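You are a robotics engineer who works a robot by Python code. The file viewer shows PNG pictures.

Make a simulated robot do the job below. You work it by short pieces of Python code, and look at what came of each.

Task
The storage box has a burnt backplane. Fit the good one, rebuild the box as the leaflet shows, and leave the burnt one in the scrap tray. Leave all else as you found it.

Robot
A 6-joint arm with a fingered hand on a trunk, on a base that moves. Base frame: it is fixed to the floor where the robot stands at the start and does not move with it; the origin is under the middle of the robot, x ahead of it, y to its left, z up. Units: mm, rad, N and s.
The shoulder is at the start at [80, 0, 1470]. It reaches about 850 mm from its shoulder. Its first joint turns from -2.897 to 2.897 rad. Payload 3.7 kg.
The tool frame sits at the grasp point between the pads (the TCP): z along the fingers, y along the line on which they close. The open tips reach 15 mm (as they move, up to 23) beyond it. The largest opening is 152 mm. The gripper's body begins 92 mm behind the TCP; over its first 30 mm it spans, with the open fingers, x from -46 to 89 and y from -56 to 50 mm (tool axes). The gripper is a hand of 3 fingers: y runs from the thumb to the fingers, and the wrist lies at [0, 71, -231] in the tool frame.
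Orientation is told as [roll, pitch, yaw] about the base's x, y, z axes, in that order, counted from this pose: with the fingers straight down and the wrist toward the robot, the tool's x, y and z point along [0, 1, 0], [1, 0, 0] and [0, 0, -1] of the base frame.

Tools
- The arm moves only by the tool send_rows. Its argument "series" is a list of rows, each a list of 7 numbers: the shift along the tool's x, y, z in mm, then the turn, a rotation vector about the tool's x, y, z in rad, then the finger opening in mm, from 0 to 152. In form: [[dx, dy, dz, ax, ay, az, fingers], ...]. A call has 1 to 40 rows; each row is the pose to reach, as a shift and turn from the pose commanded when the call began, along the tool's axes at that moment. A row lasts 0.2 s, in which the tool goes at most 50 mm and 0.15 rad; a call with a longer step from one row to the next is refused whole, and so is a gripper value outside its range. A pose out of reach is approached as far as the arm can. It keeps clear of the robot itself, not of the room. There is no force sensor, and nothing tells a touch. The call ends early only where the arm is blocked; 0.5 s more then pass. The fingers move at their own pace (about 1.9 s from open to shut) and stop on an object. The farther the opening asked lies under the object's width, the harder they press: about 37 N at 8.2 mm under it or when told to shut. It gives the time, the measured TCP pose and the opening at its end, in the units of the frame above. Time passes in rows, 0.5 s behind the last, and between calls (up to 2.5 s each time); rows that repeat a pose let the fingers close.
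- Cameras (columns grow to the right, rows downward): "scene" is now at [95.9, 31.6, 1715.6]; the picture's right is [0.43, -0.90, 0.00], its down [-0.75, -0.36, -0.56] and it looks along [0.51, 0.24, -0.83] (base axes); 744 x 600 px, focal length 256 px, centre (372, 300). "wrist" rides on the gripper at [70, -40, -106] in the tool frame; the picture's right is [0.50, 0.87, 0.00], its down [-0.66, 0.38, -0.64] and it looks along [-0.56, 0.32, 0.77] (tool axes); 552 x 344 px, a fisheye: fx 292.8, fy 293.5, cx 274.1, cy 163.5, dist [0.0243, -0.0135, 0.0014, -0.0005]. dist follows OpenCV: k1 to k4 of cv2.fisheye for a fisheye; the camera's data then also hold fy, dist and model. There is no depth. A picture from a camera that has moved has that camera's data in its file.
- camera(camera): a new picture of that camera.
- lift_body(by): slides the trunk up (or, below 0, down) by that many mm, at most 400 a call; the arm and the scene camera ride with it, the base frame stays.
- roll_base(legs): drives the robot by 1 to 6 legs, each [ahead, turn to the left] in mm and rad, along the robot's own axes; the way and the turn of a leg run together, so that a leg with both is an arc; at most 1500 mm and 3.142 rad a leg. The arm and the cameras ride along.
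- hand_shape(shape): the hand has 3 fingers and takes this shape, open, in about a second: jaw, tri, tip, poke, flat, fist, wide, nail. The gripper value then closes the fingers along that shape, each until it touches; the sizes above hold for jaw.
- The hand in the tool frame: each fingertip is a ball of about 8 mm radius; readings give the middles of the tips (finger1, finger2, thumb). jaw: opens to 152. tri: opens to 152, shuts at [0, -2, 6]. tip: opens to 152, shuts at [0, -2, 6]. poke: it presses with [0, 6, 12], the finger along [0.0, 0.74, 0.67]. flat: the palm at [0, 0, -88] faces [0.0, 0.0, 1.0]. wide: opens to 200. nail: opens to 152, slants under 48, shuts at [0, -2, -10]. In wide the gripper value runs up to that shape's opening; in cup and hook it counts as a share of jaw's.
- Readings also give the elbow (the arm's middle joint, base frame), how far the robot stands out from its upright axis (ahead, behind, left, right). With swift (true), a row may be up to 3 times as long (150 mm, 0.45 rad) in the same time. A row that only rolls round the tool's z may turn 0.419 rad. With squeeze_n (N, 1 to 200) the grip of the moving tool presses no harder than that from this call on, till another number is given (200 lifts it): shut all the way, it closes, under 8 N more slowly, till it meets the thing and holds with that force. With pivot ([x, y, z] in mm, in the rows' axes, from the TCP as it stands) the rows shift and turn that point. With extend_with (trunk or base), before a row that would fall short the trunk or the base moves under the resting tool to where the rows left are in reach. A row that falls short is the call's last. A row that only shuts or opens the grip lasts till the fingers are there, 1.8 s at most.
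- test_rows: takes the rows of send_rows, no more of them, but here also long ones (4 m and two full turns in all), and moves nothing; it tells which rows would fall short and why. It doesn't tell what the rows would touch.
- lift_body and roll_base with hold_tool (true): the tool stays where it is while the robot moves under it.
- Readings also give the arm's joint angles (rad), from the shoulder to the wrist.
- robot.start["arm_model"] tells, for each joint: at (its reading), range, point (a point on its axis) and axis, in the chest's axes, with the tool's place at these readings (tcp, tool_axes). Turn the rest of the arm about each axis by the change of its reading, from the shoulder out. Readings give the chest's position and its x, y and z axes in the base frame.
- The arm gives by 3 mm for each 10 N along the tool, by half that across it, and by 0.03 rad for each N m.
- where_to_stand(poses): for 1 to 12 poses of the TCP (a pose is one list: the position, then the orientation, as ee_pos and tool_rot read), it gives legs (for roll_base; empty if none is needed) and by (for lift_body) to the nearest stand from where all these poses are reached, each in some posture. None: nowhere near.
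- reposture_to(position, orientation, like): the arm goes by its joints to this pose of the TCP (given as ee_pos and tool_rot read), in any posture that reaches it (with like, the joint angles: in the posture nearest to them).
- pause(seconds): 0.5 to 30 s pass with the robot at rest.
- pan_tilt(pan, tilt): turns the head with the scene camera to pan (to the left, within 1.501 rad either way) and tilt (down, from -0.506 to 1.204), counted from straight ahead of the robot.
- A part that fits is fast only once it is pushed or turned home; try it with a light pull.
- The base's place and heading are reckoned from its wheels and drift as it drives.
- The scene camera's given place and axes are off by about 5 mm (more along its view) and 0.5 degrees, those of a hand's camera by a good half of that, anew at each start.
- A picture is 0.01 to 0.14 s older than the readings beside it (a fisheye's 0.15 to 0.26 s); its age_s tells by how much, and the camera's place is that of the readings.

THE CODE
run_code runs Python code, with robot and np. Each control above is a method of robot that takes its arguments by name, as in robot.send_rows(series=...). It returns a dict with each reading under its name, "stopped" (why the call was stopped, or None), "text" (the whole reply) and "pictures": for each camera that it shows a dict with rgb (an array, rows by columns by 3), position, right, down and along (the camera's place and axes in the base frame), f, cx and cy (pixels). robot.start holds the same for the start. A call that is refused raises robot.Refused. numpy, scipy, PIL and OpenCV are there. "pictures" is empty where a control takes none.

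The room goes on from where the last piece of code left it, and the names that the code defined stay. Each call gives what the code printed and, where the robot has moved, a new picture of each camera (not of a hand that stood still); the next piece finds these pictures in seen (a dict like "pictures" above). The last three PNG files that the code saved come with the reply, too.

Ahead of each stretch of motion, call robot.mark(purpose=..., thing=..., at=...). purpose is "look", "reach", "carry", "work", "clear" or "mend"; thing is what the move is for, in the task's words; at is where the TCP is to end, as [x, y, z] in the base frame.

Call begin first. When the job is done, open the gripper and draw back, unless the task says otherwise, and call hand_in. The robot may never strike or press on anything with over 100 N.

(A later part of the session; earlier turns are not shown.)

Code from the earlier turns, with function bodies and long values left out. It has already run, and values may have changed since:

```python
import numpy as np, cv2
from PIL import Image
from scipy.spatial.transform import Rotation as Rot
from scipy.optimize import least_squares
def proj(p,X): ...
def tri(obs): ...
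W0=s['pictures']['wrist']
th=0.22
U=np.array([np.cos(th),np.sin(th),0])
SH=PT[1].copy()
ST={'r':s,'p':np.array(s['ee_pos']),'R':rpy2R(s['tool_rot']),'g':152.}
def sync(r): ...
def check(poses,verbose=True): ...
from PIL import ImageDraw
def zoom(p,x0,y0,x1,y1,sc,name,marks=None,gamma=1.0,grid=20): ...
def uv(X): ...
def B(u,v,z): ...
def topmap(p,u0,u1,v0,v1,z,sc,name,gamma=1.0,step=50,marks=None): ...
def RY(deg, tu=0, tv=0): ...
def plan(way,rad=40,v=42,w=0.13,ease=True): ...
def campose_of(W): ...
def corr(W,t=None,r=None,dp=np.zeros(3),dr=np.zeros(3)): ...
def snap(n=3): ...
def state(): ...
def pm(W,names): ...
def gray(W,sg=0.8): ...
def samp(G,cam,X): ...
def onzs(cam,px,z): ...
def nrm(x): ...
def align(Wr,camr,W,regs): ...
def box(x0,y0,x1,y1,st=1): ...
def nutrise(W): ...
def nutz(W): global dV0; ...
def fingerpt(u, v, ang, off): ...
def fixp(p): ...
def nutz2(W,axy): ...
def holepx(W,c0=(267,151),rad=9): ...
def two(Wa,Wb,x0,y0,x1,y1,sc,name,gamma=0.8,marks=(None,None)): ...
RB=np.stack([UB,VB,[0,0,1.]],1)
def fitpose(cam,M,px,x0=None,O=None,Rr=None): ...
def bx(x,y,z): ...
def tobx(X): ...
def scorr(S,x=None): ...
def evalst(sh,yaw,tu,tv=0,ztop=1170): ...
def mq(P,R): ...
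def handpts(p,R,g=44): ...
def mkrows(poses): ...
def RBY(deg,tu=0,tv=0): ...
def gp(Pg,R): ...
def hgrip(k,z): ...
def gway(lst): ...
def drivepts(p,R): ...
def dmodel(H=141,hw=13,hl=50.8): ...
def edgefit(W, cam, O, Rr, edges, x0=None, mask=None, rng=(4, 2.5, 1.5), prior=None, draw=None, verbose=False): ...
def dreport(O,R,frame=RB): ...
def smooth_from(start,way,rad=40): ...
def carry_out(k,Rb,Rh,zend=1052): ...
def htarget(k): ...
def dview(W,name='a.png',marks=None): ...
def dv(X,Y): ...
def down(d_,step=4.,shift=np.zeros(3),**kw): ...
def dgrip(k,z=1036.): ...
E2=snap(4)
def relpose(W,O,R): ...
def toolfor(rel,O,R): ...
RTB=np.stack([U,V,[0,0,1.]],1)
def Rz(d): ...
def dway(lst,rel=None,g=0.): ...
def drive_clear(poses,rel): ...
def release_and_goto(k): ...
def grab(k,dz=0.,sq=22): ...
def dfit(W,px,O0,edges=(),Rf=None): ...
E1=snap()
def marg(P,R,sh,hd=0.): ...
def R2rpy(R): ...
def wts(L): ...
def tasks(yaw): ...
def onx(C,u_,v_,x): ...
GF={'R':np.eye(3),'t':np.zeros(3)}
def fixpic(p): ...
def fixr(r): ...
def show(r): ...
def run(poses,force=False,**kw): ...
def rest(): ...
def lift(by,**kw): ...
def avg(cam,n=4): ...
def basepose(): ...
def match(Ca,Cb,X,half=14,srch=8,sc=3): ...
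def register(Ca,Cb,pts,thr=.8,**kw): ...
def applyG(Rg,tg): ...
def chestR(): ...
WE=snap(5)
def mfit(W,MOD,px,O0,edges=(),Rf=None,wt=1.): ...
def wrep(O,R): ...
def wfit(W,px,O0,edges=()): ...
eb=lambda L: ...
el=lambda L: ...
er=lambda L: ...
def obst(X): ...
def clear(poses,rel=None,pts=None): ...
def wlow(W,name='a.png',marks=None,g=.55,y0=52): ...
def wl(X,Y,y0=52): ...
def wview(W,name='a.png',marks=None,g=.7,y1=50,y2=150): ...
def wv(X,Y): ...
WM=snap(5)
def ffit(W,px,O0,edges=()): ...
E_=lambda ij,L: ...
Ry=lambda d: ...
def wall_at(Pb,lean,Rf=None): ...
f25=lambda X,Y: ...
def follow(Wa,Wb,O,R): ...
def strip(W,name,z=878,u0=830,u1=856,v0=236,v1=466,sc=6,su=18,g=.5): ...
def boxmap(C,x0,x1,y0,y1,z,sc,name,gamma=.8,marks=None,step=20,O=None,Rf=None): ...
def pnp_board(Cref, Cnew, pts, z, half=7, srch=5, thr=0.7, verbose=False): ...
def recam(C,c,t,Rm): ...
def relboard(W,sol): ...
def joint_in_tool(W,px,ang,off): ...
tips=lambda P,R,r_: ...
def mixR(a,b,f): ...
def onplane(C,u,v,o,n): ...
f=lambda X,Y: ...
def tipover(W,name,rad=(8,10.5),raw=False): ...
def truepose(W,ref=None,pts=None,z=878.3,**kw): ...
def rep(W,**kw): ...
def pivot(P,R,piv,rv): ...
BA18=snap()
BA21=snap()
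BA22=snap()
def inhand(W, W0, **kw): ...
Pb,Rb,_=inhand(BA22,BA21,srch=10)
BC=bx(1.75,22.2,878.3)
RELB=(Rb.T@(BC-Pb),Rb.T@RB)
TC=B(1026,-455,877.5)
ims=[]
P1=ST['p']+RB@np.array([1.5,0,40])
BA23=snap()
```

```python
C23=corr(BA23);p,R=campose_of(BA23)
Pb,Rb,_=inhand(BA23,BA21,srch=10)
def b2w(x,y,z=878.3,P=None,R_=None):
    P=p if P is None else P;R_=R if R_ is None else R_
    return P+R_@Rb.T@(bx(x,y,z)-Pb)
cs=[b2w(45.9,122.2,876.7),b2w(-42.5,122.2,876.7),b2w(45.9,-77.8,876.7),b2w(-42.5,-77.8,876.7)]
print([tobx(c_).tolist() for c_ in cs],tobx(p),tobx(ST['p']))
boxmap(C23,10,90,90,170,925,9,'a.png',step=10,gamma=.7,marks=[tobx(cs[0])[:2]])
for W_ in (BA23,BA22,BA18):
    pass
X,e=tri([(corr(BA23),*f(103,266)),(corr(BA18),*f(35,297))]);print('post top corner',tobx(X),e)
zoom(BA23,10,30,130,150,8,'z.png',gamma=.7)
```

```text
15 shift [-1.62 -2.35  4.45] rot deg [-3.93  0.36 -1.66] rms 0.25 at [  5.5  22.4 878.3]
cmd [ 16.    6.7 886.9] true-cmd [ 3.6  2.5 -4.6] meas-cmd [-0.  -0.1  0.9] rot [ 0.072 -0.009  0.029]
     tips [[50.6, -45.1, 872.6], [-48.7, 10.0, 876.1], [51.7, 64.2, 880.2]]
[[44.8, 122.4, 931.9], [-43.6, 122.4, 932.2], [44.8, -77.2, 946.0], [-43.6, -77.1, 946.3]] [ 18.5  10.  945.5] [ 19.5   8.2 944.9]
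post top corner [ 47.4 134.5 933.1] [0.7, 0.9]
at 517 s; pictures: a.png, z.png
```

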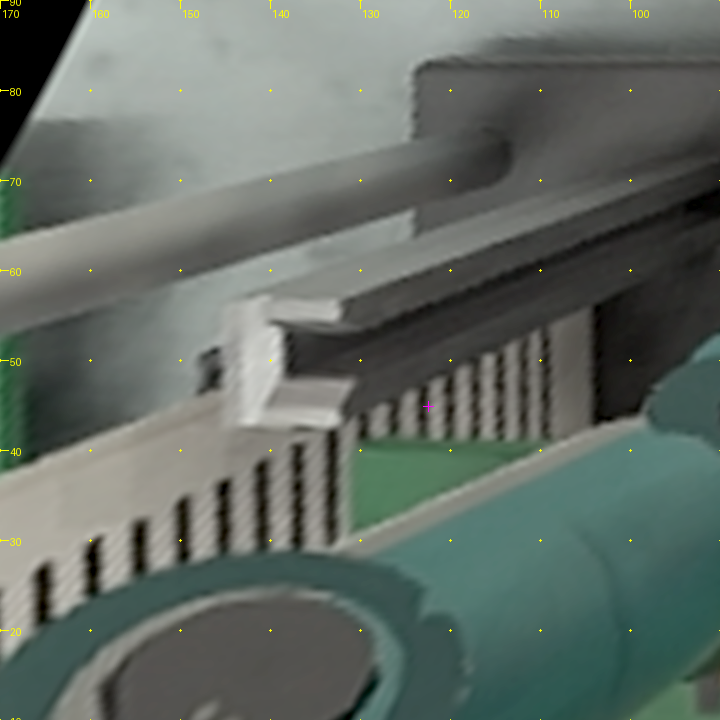

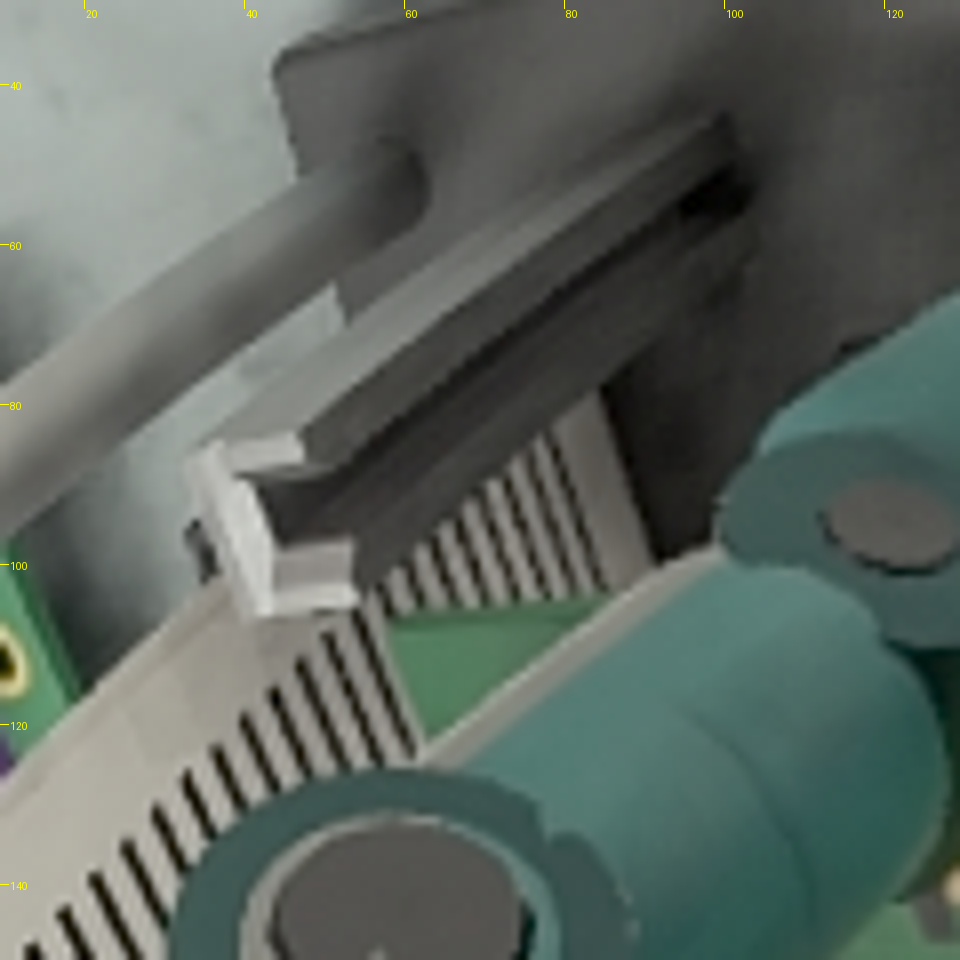

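```python
p0,Ra=ST['p'].copy(),ST['R'].copy()
ds=[(0,0,4),(4,1.5,7),(12,5.5,7),(16,8,5),(16,8,1),(16,8,-3),(16,8,-6.5),(16,8,-9)]
poses=[(p0+RB@np.array(d_,float),Ra,112) for d_ in ds]
robot.mark(purpose='mend',thing='burnt backplane',at=[float(x) for x in poses[-1][0]])
run(poses)
rest();state()
BA24=snap();Pb,Rb,_=inhand(BA24,BA21,srch=12)
Image.fromarray(BA24['rgb']).resize((1380,860),Image.BICUBIC).save('w.png')
```

```text
rows 8 margin 0.399 max dq 0.02 bad [] q end [ 0.3  -0.11  0.    1.93  0.63 -1.54  2.01]
{'stopped': None, 't': 519.3, 'finger_gap': 114.7, 'joint angles': [0.297, -0.112, 0.0, 1.932, 0.642, -1.536, 2.002], 'robot x, y, heading': [363.4, 23.2, 0.341]} chest z 1478.8
meas-cmd uv [ 1.7  1.3 -0.2] [ 0.009 -0.005  0.004]
tcp [737.  -32.3 935.8] cmd [735.2 -33.5 935.9] rot err [ 0.009 -0.005  0.004] gap 115.6 [[55.5, 32.2, 6.8], [-59.2, 34.1, 5.7], [0.1, -61.6, 6.9]]
28 shift [-2.09 -2.45  7.45] rot deg [ 0.74 -1.81 -1.72] rms 0.24 at [  6.6  11.6 878.3]
cmd [ 16.    6.7 886.9] true-cmd [ 3.8  2.9 -7.2] meas-cmd [-0.  -0.1  0.9] rot [-0.009  0.029  0.03 ]
     tips [[51.4, -46.3, 873.3], [-48.6, 9.9, 876.0], [50.7, 62.6, 870.7]]
at 520 s; pictures: scene, wrist, w.png
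```

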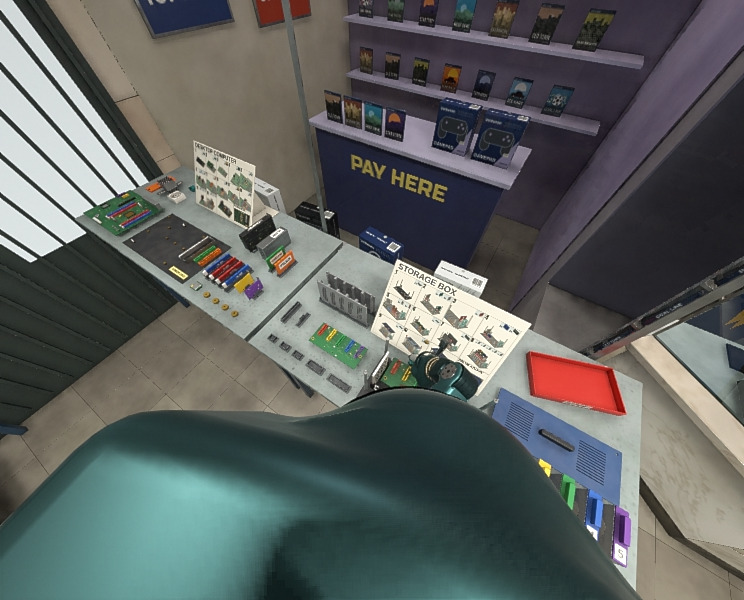

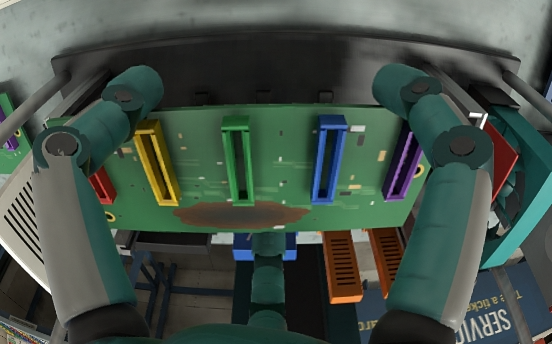

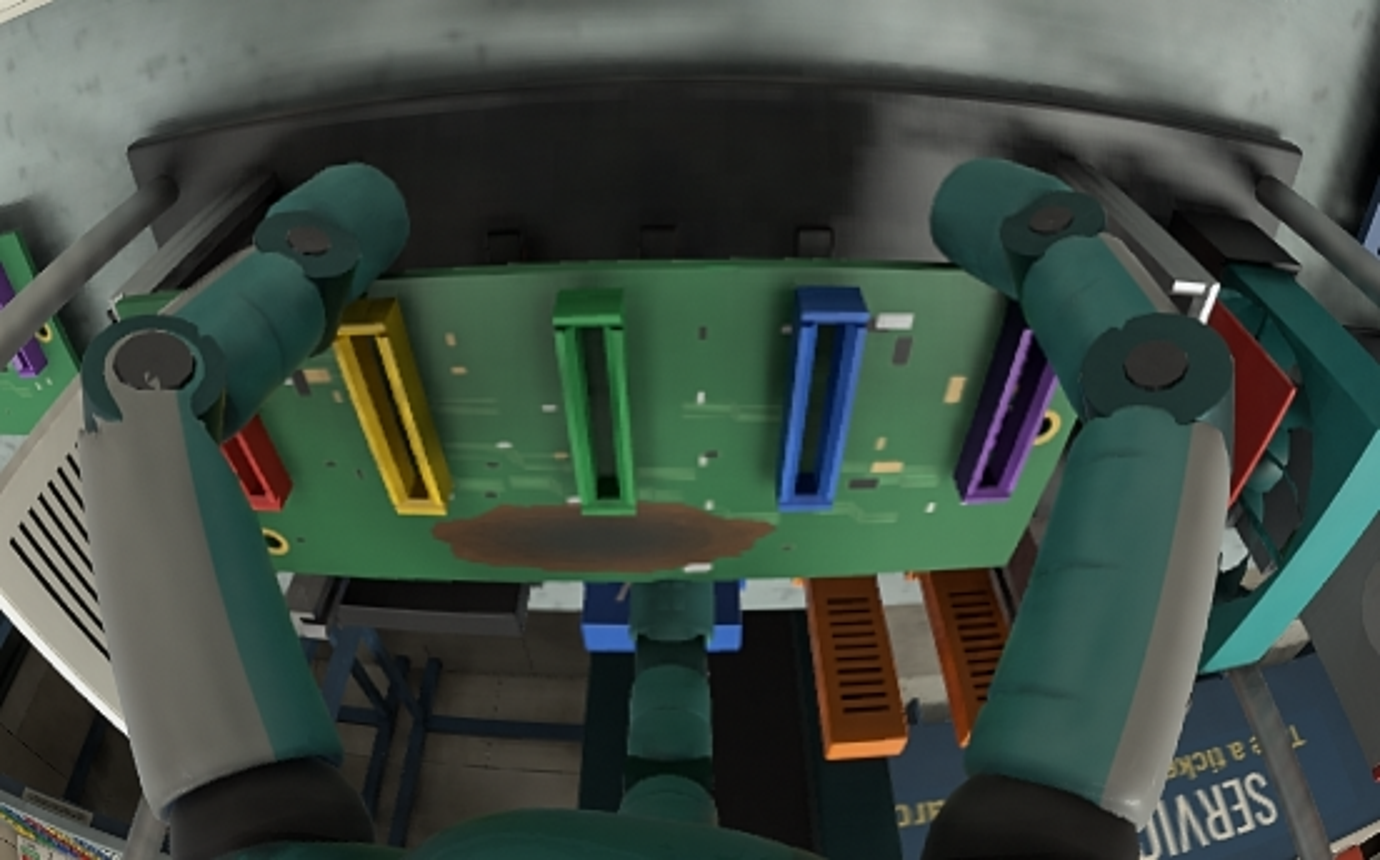

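```python
Ra=ST['R'].copy();Rc_=RBY(228)
way=[(ST['p']+RB@np.array([0,-2,16]),Ra,112),(bx(40,4,985),Ra,112),(bx(44,-5,1030),RBY(235),112),(bx(46,-15,1080),Rc_,112)]
poses=plan(way,rad=20,v=30)
robot.mark(purpose='carry',thing='burnt backplane',at=[float(x) for x in TC])
run(poses)
rest();state()
BA25=snap();Pb,Rb,_=inhand(BA25,BA21,srch=12)
SC8=avg('scene');basepose()
```

```text
rows 7 margin 0.058 max dq 0.1 bad [] q end [ 0.4   0.08  0.    2.32  0.67 -1.95  2.44]
{'stopped': None, 't': 521.7, 'finger_gap': 115.0, 'joint angles': [0.396, 0.075, 0.0, 2.323, 0.67, -1.95, 2.429], 'robot x, y, heading': [363.4, 23.2, 0.341]} chest z 1478.8
meas-cmd uv [-0.5 -1.5 -0.4] [ 0.002 -0.003  0.003]
tcp [ 745.2  -66.2 1079.7] cmd [ 745.5  -64.8 1080. ] rot err [-0.001 -0.004  0.004] gap 115.0 [[54.4, 31.1, 7.1], [-59.2, 34.1, 5.7], [-0.5, -62.2, 7.2]]
26 shift [-2.18 -2.3   7.31] rot deg [-0.46 -1.72 -1.64] rms 0.31 at [  4.2   8.8 878.3]
cmd [ 16.    6.7 886.9] true-cmd [ 3.8  2.7 -7.1] meas-cmd [-0.  -0.1  0.9] rot [0.012 0.027 0.029]
     tips [[50.9, -44.8, 871.9], [-48.6, 9.9, 875.9], [50.6, 63.4, 871.6]]
base [361.8 -57.4   0. ] heading tf 7.2 shoulder [441.2 -47.5   0. ]
at 522 s; pictures: scene, wrist
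```

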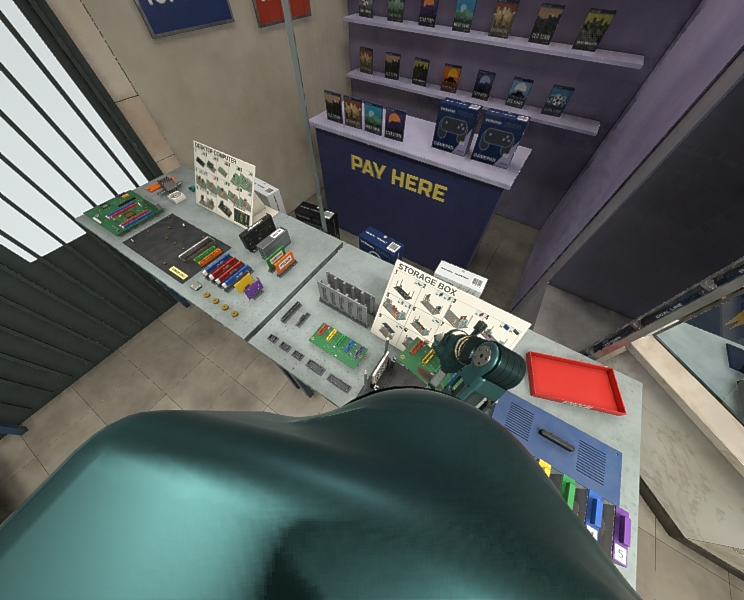

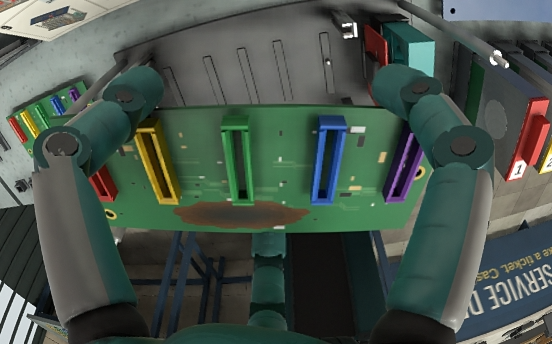

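```python
PH=B(815,-305,1080);RH=RY(221)
def legsim(c,h,legs,n=8):
    out=[];x,y=c
    for a_,t_ in legs:
        for i in range(n):
            h+=t_/n/2;x+=a_/n*np.cos(h);y+=a_/n*np.sin(h);h+=t_/n/2;out.append((x,y,h))
    return out
legs=[[45,-1.62],[165,0],[45,1.05]]
sim=legsim((361.8,-57.4),np.radians(7.2),legs)
print([(round(x),round(y),round(np.degrees(h)),round(marg(PH,RH,B(x+80*np.cos(h),y+80*np.sin(h),1479),np.degrees(h)),2)) for x,y,h in sim[1::2]])
poses=plan([(B(790,-180,1082),RY(224),112),(PH,RH,112)],rad=60,v=40)
check(poses)
```

```text
[(373, -58, -16, np.float64(0.05)), (383, -63, -39, np.float64(0.07)), (390, -72, -62, np.float64(0.11)), (393, -83, -86, np.float64(0.17)), (396, -124, -86, np.float64(0.19)), (399, -165, -86, np.float64(0.21)), (402, -206, -86, np.float64(0.23)), (406, -247, -86, np.float64(0.26)), (408, -258, -71, np.float64(0.24)), (413, -268, -56, np.float64(0.21)), (421, -277, -40, np.float64(0.19)), (430, -283, -25, np.float64(0.15))]
rows 9 margin 0.02 max dq 0.11 bad [] q end [ 0.89  0.52  0.    1.61  0.76 -1.94  2.02]
at 522 s; pictures: none, as the robot has not moved
```

```python
RH=RY(216);legs=[[45,-1.64],[165,0],[45,1.07]]
sim=legsim((361.8,-57.4),np.radians(7.2),legs)
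mm=[marg(PH,RH,B(x+80*np.cos(h),y+80*np.sin(h),1479),np.degrees(h)) for x,y,h in sim];print(np.round(mm,2),sim[-1])
assert min(mm)>0.05
robot.mark(purpose='carry',thing='burnt backplane',at=[float(x) for x in TC])
run(plan([(B(790,-180,1082),RY(221),112),(PH,RH,112)],rad=60,v=40))
r=fixr(robot.roll_base(legs=legs,hold_tool=True));ST['r']=r;print(r['text'])
rest();state();basepose()
BA26=snap();Pb,Rb,_=inhand(BA26,BA21,srch=12)
SC9=avg('scene')
```

```text
[0.1  0.09 0.1  0.11 0.13 0.15 0.18 0.21 0.22 0.23 0.24 0.25 0.26 0.27 0.28 0.3  0.29 0.27 0.26 0.25 0.23 0.22 0.2  0.19] (np.float64(425.92806105382755), np.float64(-283.4819589292928), np.float64(-0.44433629385640816))
rows 9 margin 0.037 max dq 0.11 bad [] q end [ 0.89  0.51  0.    1.64  0.73 -1.9   2.09]
{'stopped': None, 't': 524.7, 'finger_gap': 114.8, 'joint angles': [0.883, 0.503, 0.0, 1.642, 0.738, -1.897, 2.087], 'robot x, y, heading': [363.4, 23.2, 0.341]} chest z 1478.8
meas-cmd uv [-0.4  1.5 -1.3] [ 0.008 -0.     0.001]
t: 551.2
ee_pos: [860.7, -116.9, 1078.1]
tool_rot: [-0.001, 0.004, -2.297]
finger_gap: 113.5
shape: jaw
fingertips: [[54.4, 31.1, 7.1], [-59.2, 34.1, 5.7], [-0.5, -62.2, 7.2]]
joint angles: [-0.368, 0.068, 0.0, 2.323, 0.456, -1.801, 2.663]
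elbow: [609.3, -198.2, 1138.7]
trunk travel left (down, up): [-839.0, 1.0]
robot x, y, heading: [479.8, -183.8, -0.239]
stands out: [467.0, 268.0, 304.0, 304.0]
chest position: [476.5, -184.0, 1477.7]
chest axes: [[0.9702, -0.2425, -0.0001], [0.2425, 0.9702, -0.0001], [0.0001, 0.0001, 1.0]]
head pan, tilt: [0.449, 0.976]
tcp [ 817.6 -300.8 1078.1] cmd [ 815. -305. 1080.] rot err [ 0.005 -0.     0.   ] gap 114.2 [[54.4, 31.1, 7.1], [-59.2, 34.1, 5.7], [-0.3, -61.5, 6.1]]
base [ 431.2 -284.6    0. ] heading tf -26.1 shoulder [ 503.  -319.7    0. ]
24 shift [-1.88 -2.35  7.8 ] rot deg [-0.61 -1.42 -1.66] rms 0.35 at [  6.4  17.4 878.3]
cmd [ 16.    6.7 886.9] true-cmd [ 3.7  2.7 -7.6] meas-cmd [-0.  -0.1  0.9] rot [0.014 0.022 0.029]
     tips [[50.9, -44.8, 871.5], [-48.7, 9.9, 875.1], [50.4, 62.7, 872.6]]
at 552 s; pictures: scene, wrist
```

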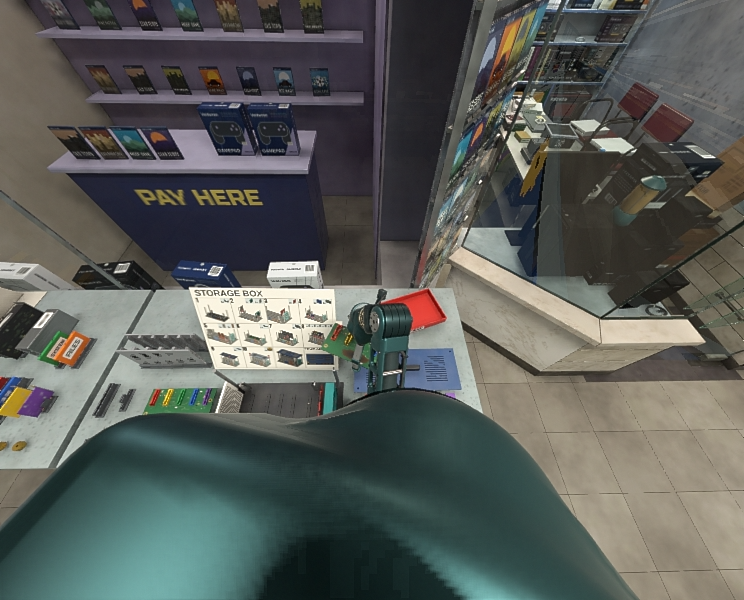

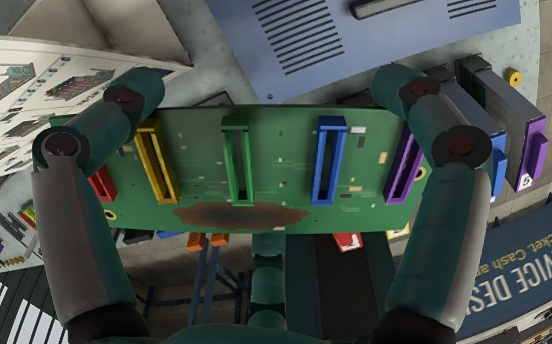

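```python
sync(ST['r']);ST['R']=RH.copy()
Ca,Cb=scorr(SC8),scorr(SC9)
pts=[B(1145,-560,891),B(1050,-305,891)+B(10,-30,0),B(812,-520,875),B(850,-590,875),B(770,-590,875),B(730,245,880),B(730,325,880),B(700,470,865),B(1100,-620,859),B(880,-620,859)]
Rg,tg=register(Ca,Cb,pts,thr=.7,half=25,srch=20)
a=topmap(Ca,720,1180,-680,-240,891,2,None);b=topmap(Cb,720,1180,-680,-240,891,2,None)
Image.fromarray(np.hstack([a,b])).save('a.png')
```

```text
[1145. -560.  891.] [1.  6.5] 0.85
[1060. -335.  891.] None 0
[ 812. -520.  875.] [-13.1   8.3] 0.81
[ 850. -590.  875.] [2.6 9.9] 0.76
[ 770. -590.  875.] [2. 9.] 0.85
[730. 245. 880.] [1.6 4.2] 0.75
[730. 325. 880.] [2.1 5.8] 0.87
[700. 470. 865.] [0.9 2.6] 0.96
[1100. -620.  859.] [-3.1 17.7] 0.99
[ 880. -620.  859.] [ 0.9 14.6] 0.97
correction at [ 856.9 -264.6  873.2] uv [-1.3 -6.8] deg 0.04 rms 5.01
at 552 s; pictures: a.png
```

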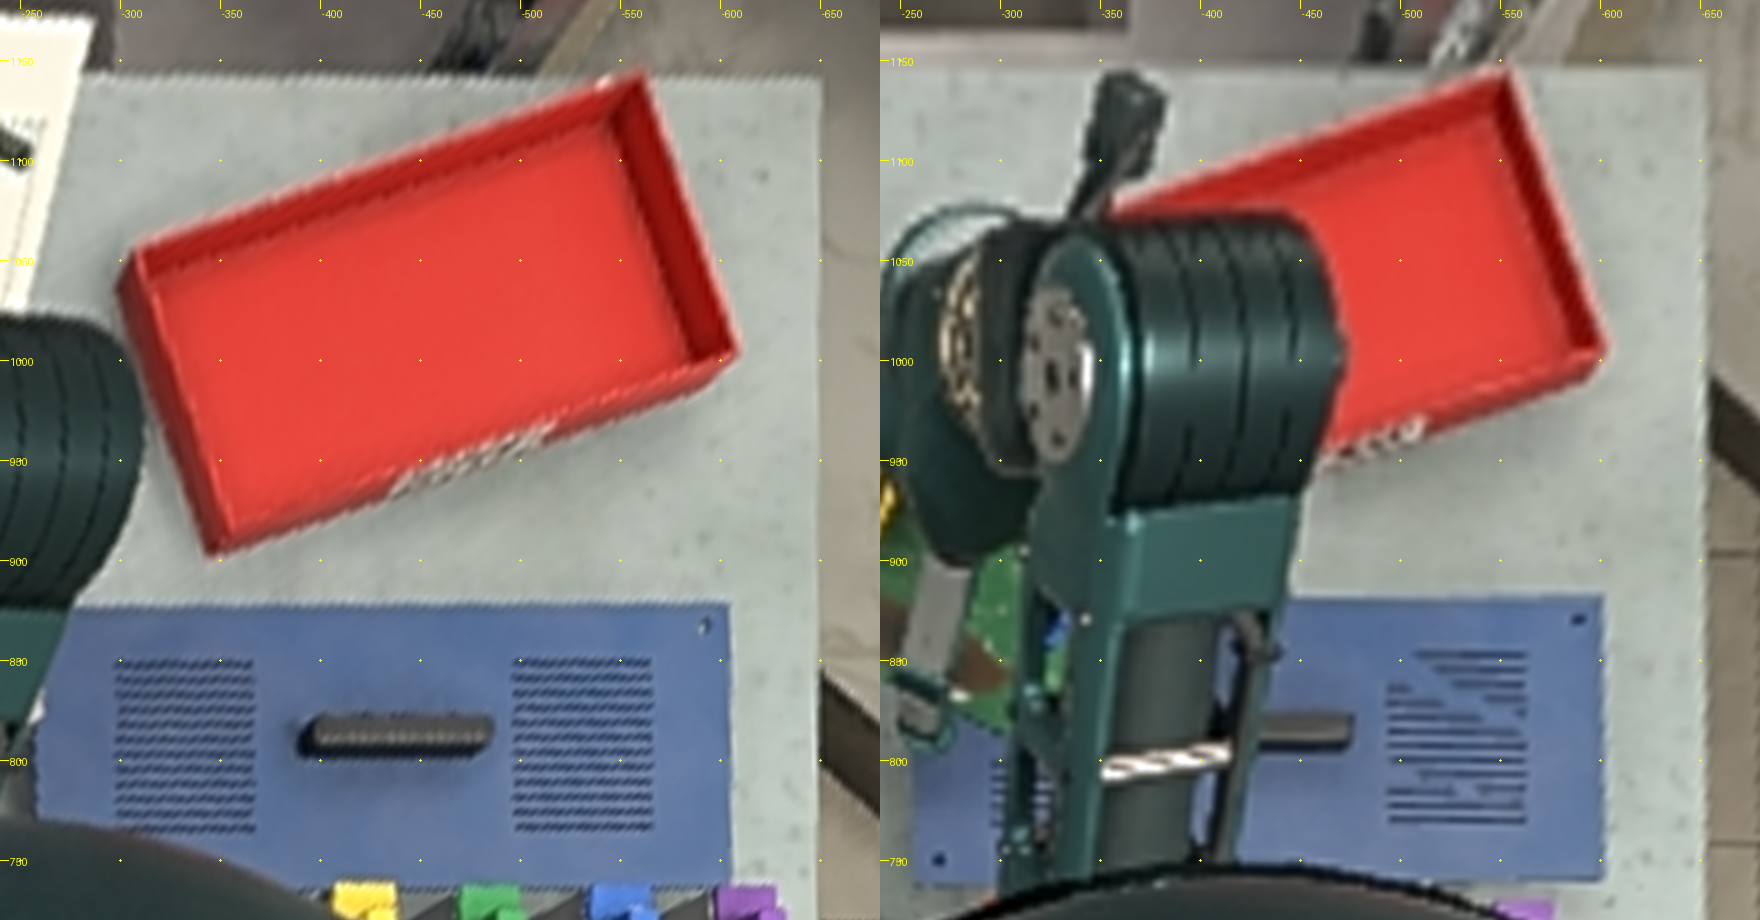

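```python
PT=B(1046,-441,928);RTy=RY(259)
poses=plan([(B(1005,-428,1112),RY(241),112)],v=40)
assert check(poses)
print([round(marg(p_+[0,0,-185],R_,B(503,-320,1478-185),-26),2) for p_,R_,g_ in poses[-1:]],[round(marg(PT+[0,0,dz],RTy,B(503,-320,1478-185),-26),2) for dz in (-52,-25,0,20)])
robot.mark(purpose='carry',thing='burnt backplane',at=[float(x) for x in PT-[0,0,50]])
run(poses)
lift(-175)
run(plan([(PT,RTy,112)],v=25,w=.1))
rest();state()
BA27=snap();Pb,Rb,_=inhand(BA27,BA21,srch=12)
SC10=avg('scene')
Image.fromarray(BA27['rgb']).resize((1380,860),Image.BICUBIC).save('w.png')
RTR=Rz(19.2)@RTB;OT=B(1030.5,-452,0)
a=boxmap(corr(BA27),-110,110,-170,170,891,3,None,O=OT,Rf=RTR);b=boxmap(scorr(SC10),-110,110,-170,170,891,3,None,O=OT,Rf=RTR)
Image.fromarray(np.vstack([a,b])).save('a.png')
```

```text
rows 8 margin 0.122 max dq 0.19 bad [] q end [-0.11  0.73  0.    1.34  0.72 -1.85  2.02]
[np.float64(0.15)] [np.float64(0.29), np.float64(0.21), np.float64(0.15), np.float64(0.1)]
rows 8 margin 0.122 max dq 0.19 bad [] q end [-0.11  0.73  0.    1.34  0.72 -1.85  2.02]
{'stopped': None, 't': 553.8, 'finger_gap': 114.4, 'joint angles': [-0.115, 0.738, 0.0, 1.328, 0.723, -1.847, 2.014], 'robot x, y, heading': [479.8, -183.8, -0.239]} chest z 1477.7
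meas-cmd uv [2.8 0.7 0.1] [ 0.003 -0.002  0.001]
lift None -172.9 [-664.0, 176.0]
rows 6 margin 0.157 max dq 0.13 bad [] q end [-0.11  0.98  0.    0.78  0.71 -1.81  1.58]
{'stopped': None, 't': 558.2, 'finger_gap': 113.7, 'joint angles': [-0.117, 0.977, 0.0, 0.796, 0.719, -1.82, 1.585], 'robot x, y, heading': [479.8, -183.8, -0.239]} chest z 1304.8
meas-cmd uv [-0.   1.   2.7] [ 0.002 -0.003  0.003]
tcp [1046.2 -440.   930.3] cmd [1046. -441.  928.] rot err [ 0.002 -0.003  0.001] gap 114.9 [[54.4, 31.1, 7.1], [-59.2, 34.1, 5.7], [0.3, -62.3, 6.4]]
22 shift [-1.67 -2.39  8.33] rot deg [-1.1  -1.44 -1.6 ] rms 0.25 at [  6.3  14.3 878.3]
cmd [ 16.    6.7 886.9] true-cmd [ 3.4  2.7 -8.1] meas-cmd [-0.  -0.1  0.9] rot [0.023 0.022 0.028]
     tips [[50.5, -44.8, 870.5], [-49.0, 10.1, 874.6], [51.1, 63.2, 872.2]]
at 559 s; pictures: scene, wrist, w.png, a.png
```

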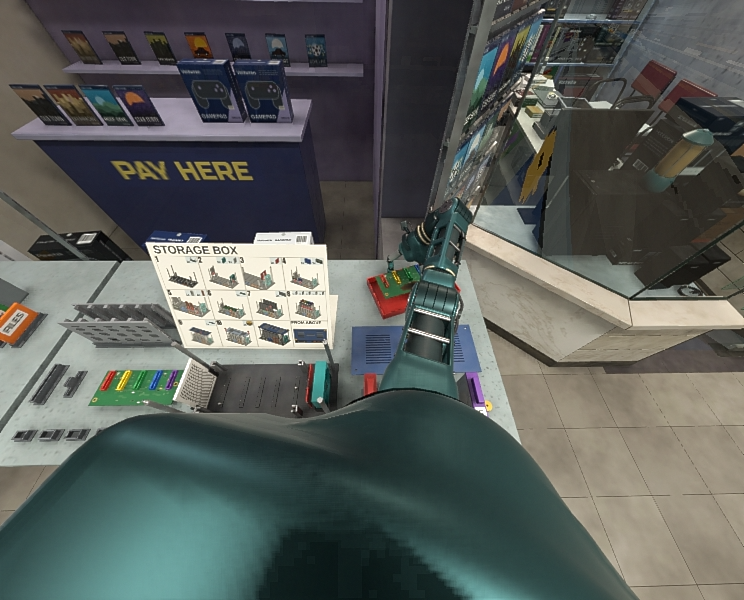

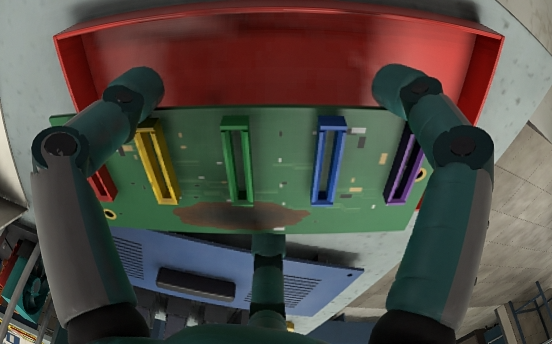

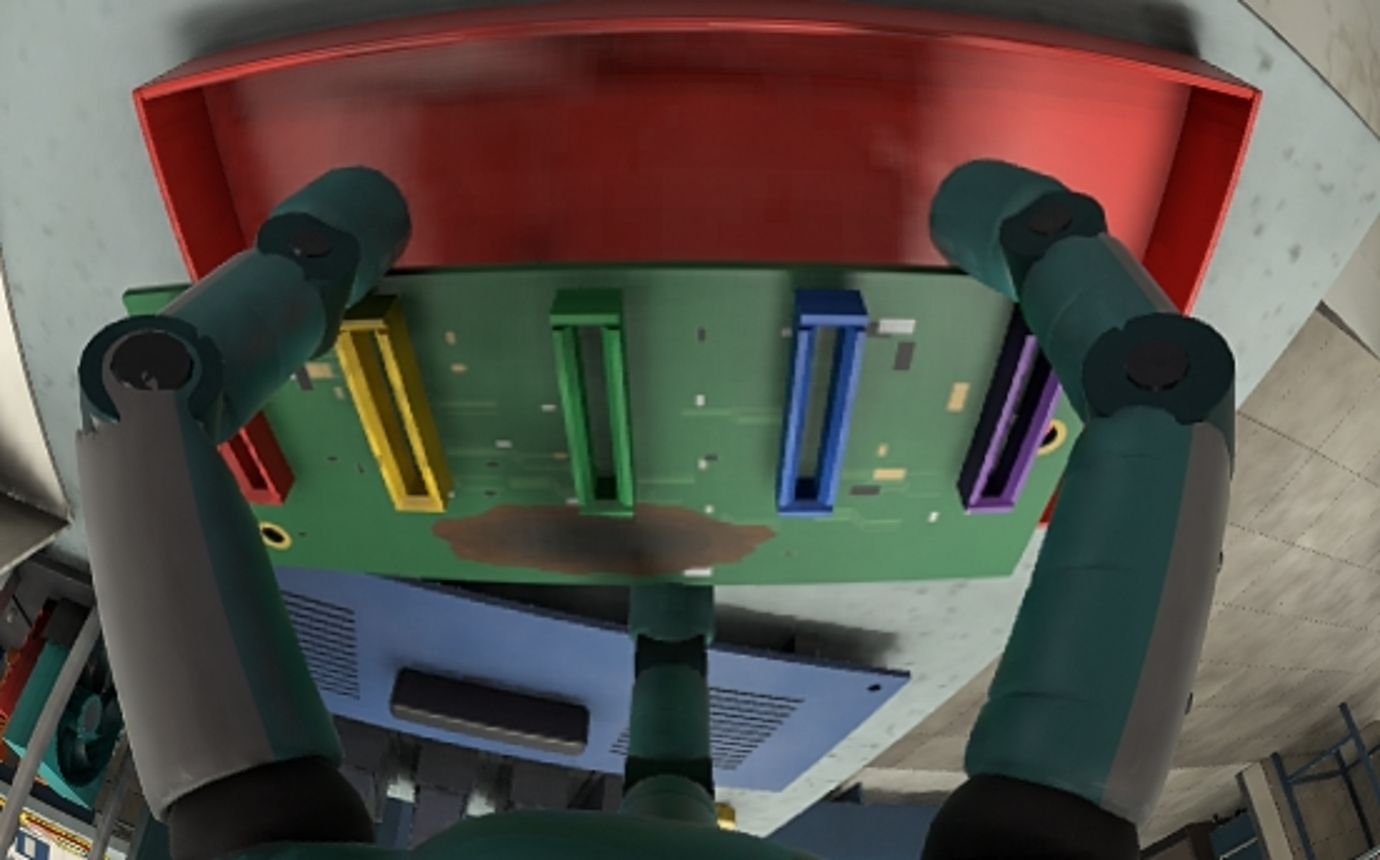

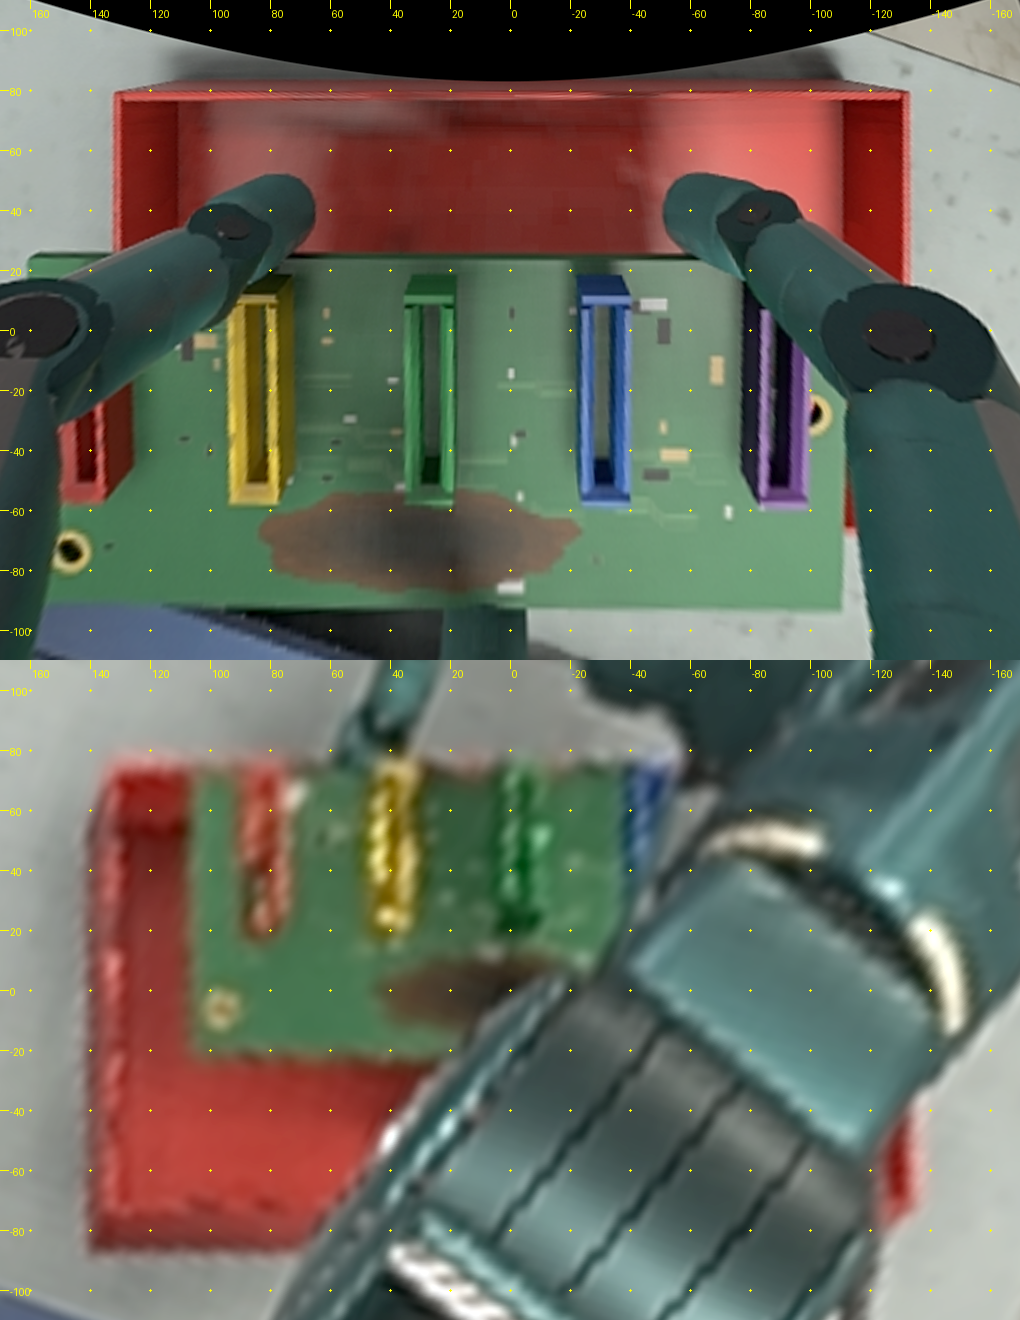

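```python
tr=lambda x,y,z:np.r_[(OT+RTR@np.array([x,y,0.]))[:2],z]
PD=tr(22.8,0,876.6);R1=RY(259.3)
poses=plan([(tr(22.8,0,905),R1,112),(PD+[0,0,6],R1,112)],rad=10,v=13,ease=False)+[(PD+[0,0,2],R1,112),(PD,R1,112)]
robot.mark(purpose='carry',thing='burnt backplane',at=[float(x) for x in PD])
run(poses)
robot.mark(purpose='clear',thing='burnt backplane',at=[float(x) for x in PD+[0,0,60]])
run([(PD,R1,120),(PD,R1,124),(PD,R1,128),(PD,R1,128)])
rest();state()
BA28=snap()
Image.fromarray(BA28['rgb']).resize((1380,860),Image.BICUBIC).save('w.png')
```

```text
rows 6 margin 0.238 max dq 0.1 bad [] q end [-0.11  1.1   0.    0.31  0.69 -1.55  1.35]
{'stopped': None, 't': 560.5, 'finger_gap': 114.1, 'joint angles': [-0.117, 1.107, 0.0, 0.314, 0.691, -1.557, 1.351], 'robot x, y, heading': [479.8, -183.8, -0.239]} chest z 1304.8
meas-cmd uv [1.6 0.7 2.6] [ 0.002 -0.003 -0.   ]
rows 4 margin 9 max dq 0 bad [0, 1, 2, 3] q end [-0.12  1.11  0.    0.31  0.69 -1.56  1.35]
Traceback (most recent call last):
  File "code237", line 7, in <module>
    run([(PD,R1,120),(PD,R1,124),(PD,R1,128),(PD,R1,128)])
    ~~~^^^^^^^^^^^^^^^^^^^^^^^^^^^^^^^^^^^^^^^^^^^^^^^^^^^
  File "code149", line 16, in run
    if not check(poses) and not force: raise Exception('path not feasible')
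                                       ^^^^^^^^^^^^^^^^^^^^^^^^^^^^^^^^^^^^
Exception: path not feasible
at 560 s; pictures: scene, wrist
```

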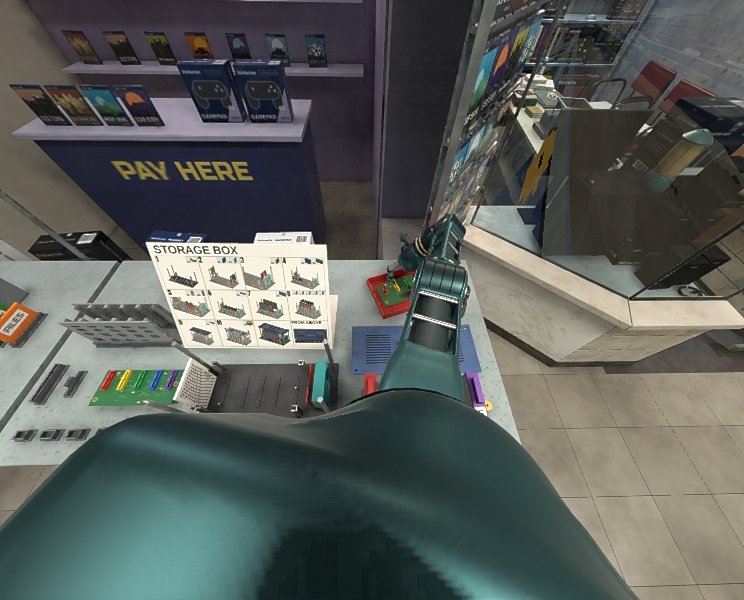

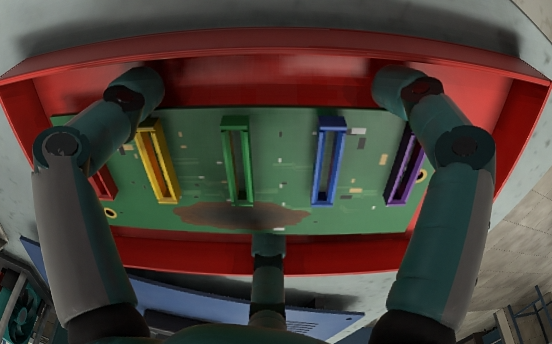

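```python
PU=tr(10,0,950)
poses=[(PD,R1,120),(PD,R1,124),(PD,R1,128),(PD,R1,128),(PD+[0,0,3],R1,128),(PD+[0,0,12],R1,128),(PD+[0,0,28],R1,128),(tr(19,0,928),RY(257),128),(tr(13,0,944),RY(255),128),(PU,RY(254),128)]
run(poses,force=True)
rest();state()
BA28=snap()
Image.fromarray(BA28['rgb']).resize((1380,860),Image.BICUBIC).save('w.png')
```

```text
rows 10 margin 0.148 max dq 0.19 bad [0, 1, 2, 3] q end [-0.09  0.95  0.    0.93  0.73 -1.86  1.71]
{'stopped': None, 't': 563.8, 'finger_gap': 128.1, 'joint angles': [-0.099, 0.949, 0.0, 0.93, 0.735, -1.857, 1.712], 'robot x, y, heading': [479.8, -183.8, -0.239]} chest z 1304.8
meas-cmd uv [-0.1  1.6  0.1] [ 0.003 -0.001  0.003]
tcp [1039.9 -447.   950.3] cmd [1039.9 -448.7  950. ] rot err [ 0.003 -0.001  0.003] gap 128.1 [[62.6, 36.3, 5.7], [-61.8, 36.4, 6.2], [0.0, -72.3, 6.0]]
at 564 s; pictures: scene, wrist, w.png
```

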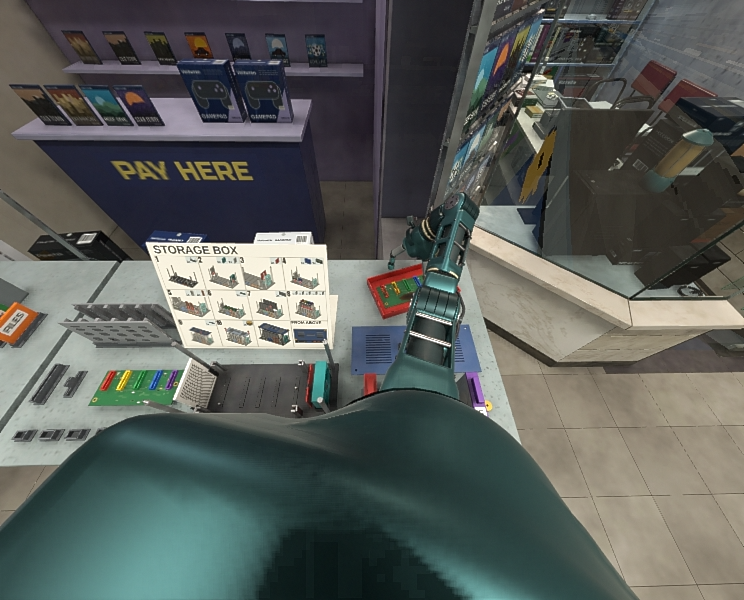

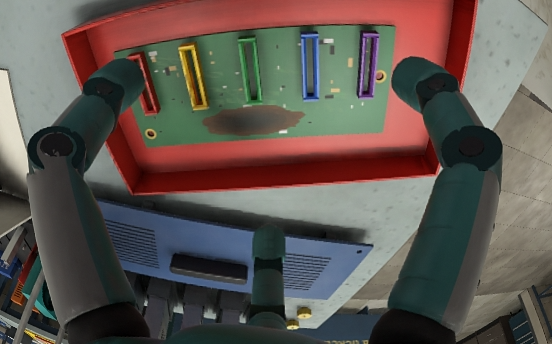

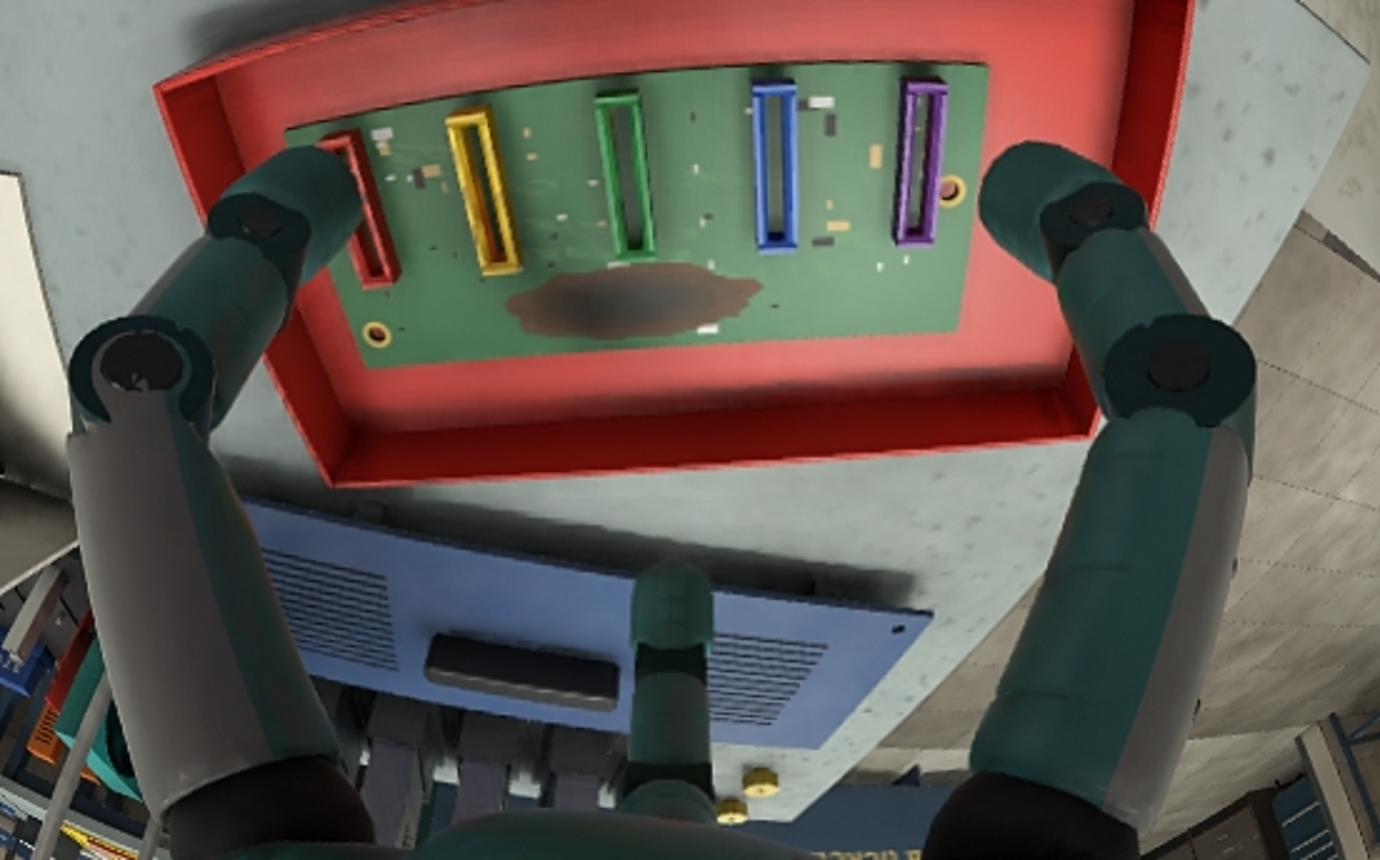

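```python
need={'good':(B(735,284,884),RY(240)),'goodup':(B(735,284,1075),RY(240)),'boxlow':(bx(19,22,886),RBY(240)),'boxtop':(bx(40,22,1075),RBY(238)),'box1000':(bx(19,22,1000),RBY(240)),
 'rrail':(B(904,351,977),RY(240)),'frail':(B(850,349,975),RY(240)),'rtop':(bx(56,21,1062),RBY(240)),'ftop':(bx(-43,21,1055),RBY(240)),'ftop5':(bx(-43,21,1055),RBY(240,tu=-5)),'ftop10':(bx(-43,21,1055),RBY(240,tu=-10))}
print(list(need))
for su in (360,385,410,440):
    for sv in (-80,-45,-10,25):
        row=[]
        for k,(P_,R_) in need.items():
            best=None
            for dz in (0,-30,-60,-100,-150):
                m=marg(P_,R_,B(su,sv,1479+dz),0)
                if best is None or m>best[0]+.1: best=(m,dz)
                if m>0.04: best=(m,dz);break
            row.append(f'{best[0]:.2f}'+(f'@{best[1]}' if best[1] else ''))
        print(su,sv,' '.join(row))
```

```text
['good', 'goodup', 'boxlow', 'boxtop', 'box1000', 'rrail', 'frail', 'rtop', 'ftop', 'ftop5', 'ftop10']
360 -80 0.35 0.14 0.72 0.17 0.37 -1.00 0.28@-150 0.22 0.15 0.08 0.03
360 -45 0.40 0.18 0.66 0.13 0.31 -1.00 0.42@-60 0.17 0.09 0.03 -0.03
360 -10 0.46 0.22 0.59 0.09 0.26 0.44@-150 0.47@-30 0.13 0.03 -0.02 -0.08
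360 25 0.53 0.27 0.54 0.05 0.21 0.54@-100 0.55 0.10 -0.02 -0.08 -0.12
385 -80 0.27 0.10 0.71 0.15 0.35 -1.00 0.34@-60 0.19 0.14 0.07 0.01
385 -45 0.33 0.14 0.64 0.10 0.29 0.38@-150 0.38@-30 0.14 0.08 0.01 -0.05
385 -10 0.40 0.18 0.57 0.06 0.23 0.24@-60 0.45 0.10 0.01 -0.05 -0.10
385 25 0.47 0.23 0.51 0.02 0.18 0.46@-30 0.47 0.06 -0.05 -0.11 -0.16
410 -80 0.20 0.06 0.70 0.12 0.34 0.30@-150 0.29@-30 0.16 0.14 0.06 -0.00
410 -45 0.26 0.10 0.62 0.08 0.28 0.33@-60 0.35 0.11 0.06 -0.01 -0.07
410 -10 0.34 0.15 0.55 0.03 0.21 0.49@-30 0.37 0.07 -0.01 -0.07 -0.13
410 25 0.42 0.20 0.48 -0.02 0.15 0.56 0.41 0.02 -0.08 -0.14 -0.19
440 -80 0.11 0.01 0.70 0.10 0.34 0.33@-60 0.24 0.14 0.06 0.06 -0.01
440 -45 0.18 0.05 0.61 0.05 0.26 0.37@-30 0.26 0.08 0.05 -0.02 -0.08
440 -10 0.26 0.10 0.53 -0.01 0.19 0.44 0.30 0.03 -0.04 -0.10 -0.16
440 25 0.35 0.15 0.45 -0.06 0.12 0.46 0.34 -0.02 -0.12 -0.18 -0.22
at 564 s; pictures: none, as the robot has not moved
```

```python
c_,h_=basepose();c0=uv(c_)[:2];h0=h_-th
def res(x):
    s_=legsim(c0,h0,[[-35,x[0]],[x[1],0],[-35,x[2]]],n=20)[-1];return [s_[0]-330,s_[1]+62,(s_[2]-np.radians(5))*100]
x=least_squares(res,[-.8,-180,1.3]).x;legs=[[-35,round(float(x[0]),3)],[round(float(x[1]),1),0],[-35,round(float(x[2]),3)]];print(legs,res(x))
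robot.mark(purpose='reach',thing='good backplane',at=[float(v) for v in B(735,284,884)])
lift(174)
run(plan([(B(815,-390,1095),RY(207),140)],v=45))
b0=np.array(ST['r']['robot x, y, heading'])
r=fixr(robot.roll_base(legs=legs));print(r['text'])
def ride(r,b0):
    # carry the commanded pose along with the base
    b1=np.array(r['robot x, y, heading']);Q=Rz(np.degrees(b1[2]-b0[2]))
    c0_=GF['R']@np.r_[b0[:2],0]+GF['t'];c1_=GF['R']@np.r_[b1[:2],0]+GF['t']
    ST['p']=c1_+Q@(ST['p']-c0_);ST['R']=Q@ST['R'];ST['r']=r
ride(r,b0)
rest();state();basepose()
SC11=avg('scene');GA0=snap()
```

```text
base [ 431.2 -284.6    0. ] heading tf -26.1 shoulder [ 503.  -319.7    0. ]
[[-35, -0.829], [-186.0, 0], [-35, 1.372]] [np.float64(1.4210854715202004e-12), np.float64(-1.8815171642927453e-11), np.float64(1.3863910020006642e-12)]
lift None 172.8 [-838.0, 2.0]
rows 9 margin 0.07 max dq 0.23 bad [] q end [-0.07  0.14  0.    2.32  0.54 -1.91  2.61]
{'stopped': None, 't': 569.1, 'finger_gap': 138.4, 'joint angles': [-0.072, 0.134, 0.0, 2.332, 0.548, -1.908, 2.618], 'robot x, y, heading': [479.8, -183.8, -0.239]} chest z 1477.6
meas-cmd uv [-2.   1.   2.2] [ 0.004 -0.005 -0.002]
t: 576.4
ee_pos: [693.5, 191.8, 1096.2]
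tool_rot: [-0.001, 0.005, -1.935]
finger_gap: 138.4
shape: jaw
fingertips: [[68.1, 38.5, 6.4], [-67.5, 38.7, 5.7], [0.0, -78.8, 6.3]]
joint angles: [-0.07, 0.134, 0.0, 2.33, 0.548, -1.909, 2.615]
elbow: [488.4, 61.8, 1146.1]
trunk travel left (down, up): [-838.0, 2.0]
robot x, y, heading: [334.0, 12.7, 0.274]
stands out: [503.0, 268.0, 304.0, 304.0]
chest position: [334.9, 10.5, 1478.2]
chest axes: [[0.9629, 0.2698, -0.0002], [-0.2698, 0.9629, 0.0001], [0.0003, -0.0001, 1.0]]
head pan, tilt: [0.449, 0.976]
tcp [ 720.2   36.4 1096.2] cmd [ 717.    35.1 1095. ] rot err [ 0.005 -0.001  0.006] gap 138.4 [[68.1, 38.5, 6.4], [-67.5, 38.7, 5.7], [0.0, -78.8, 6.3]]
base [330.9 -61.4   0. ] heading tf 3.2 shoulder [410.7 -56.9   0. ]
at 577 s; pictures: scene, wrist
```

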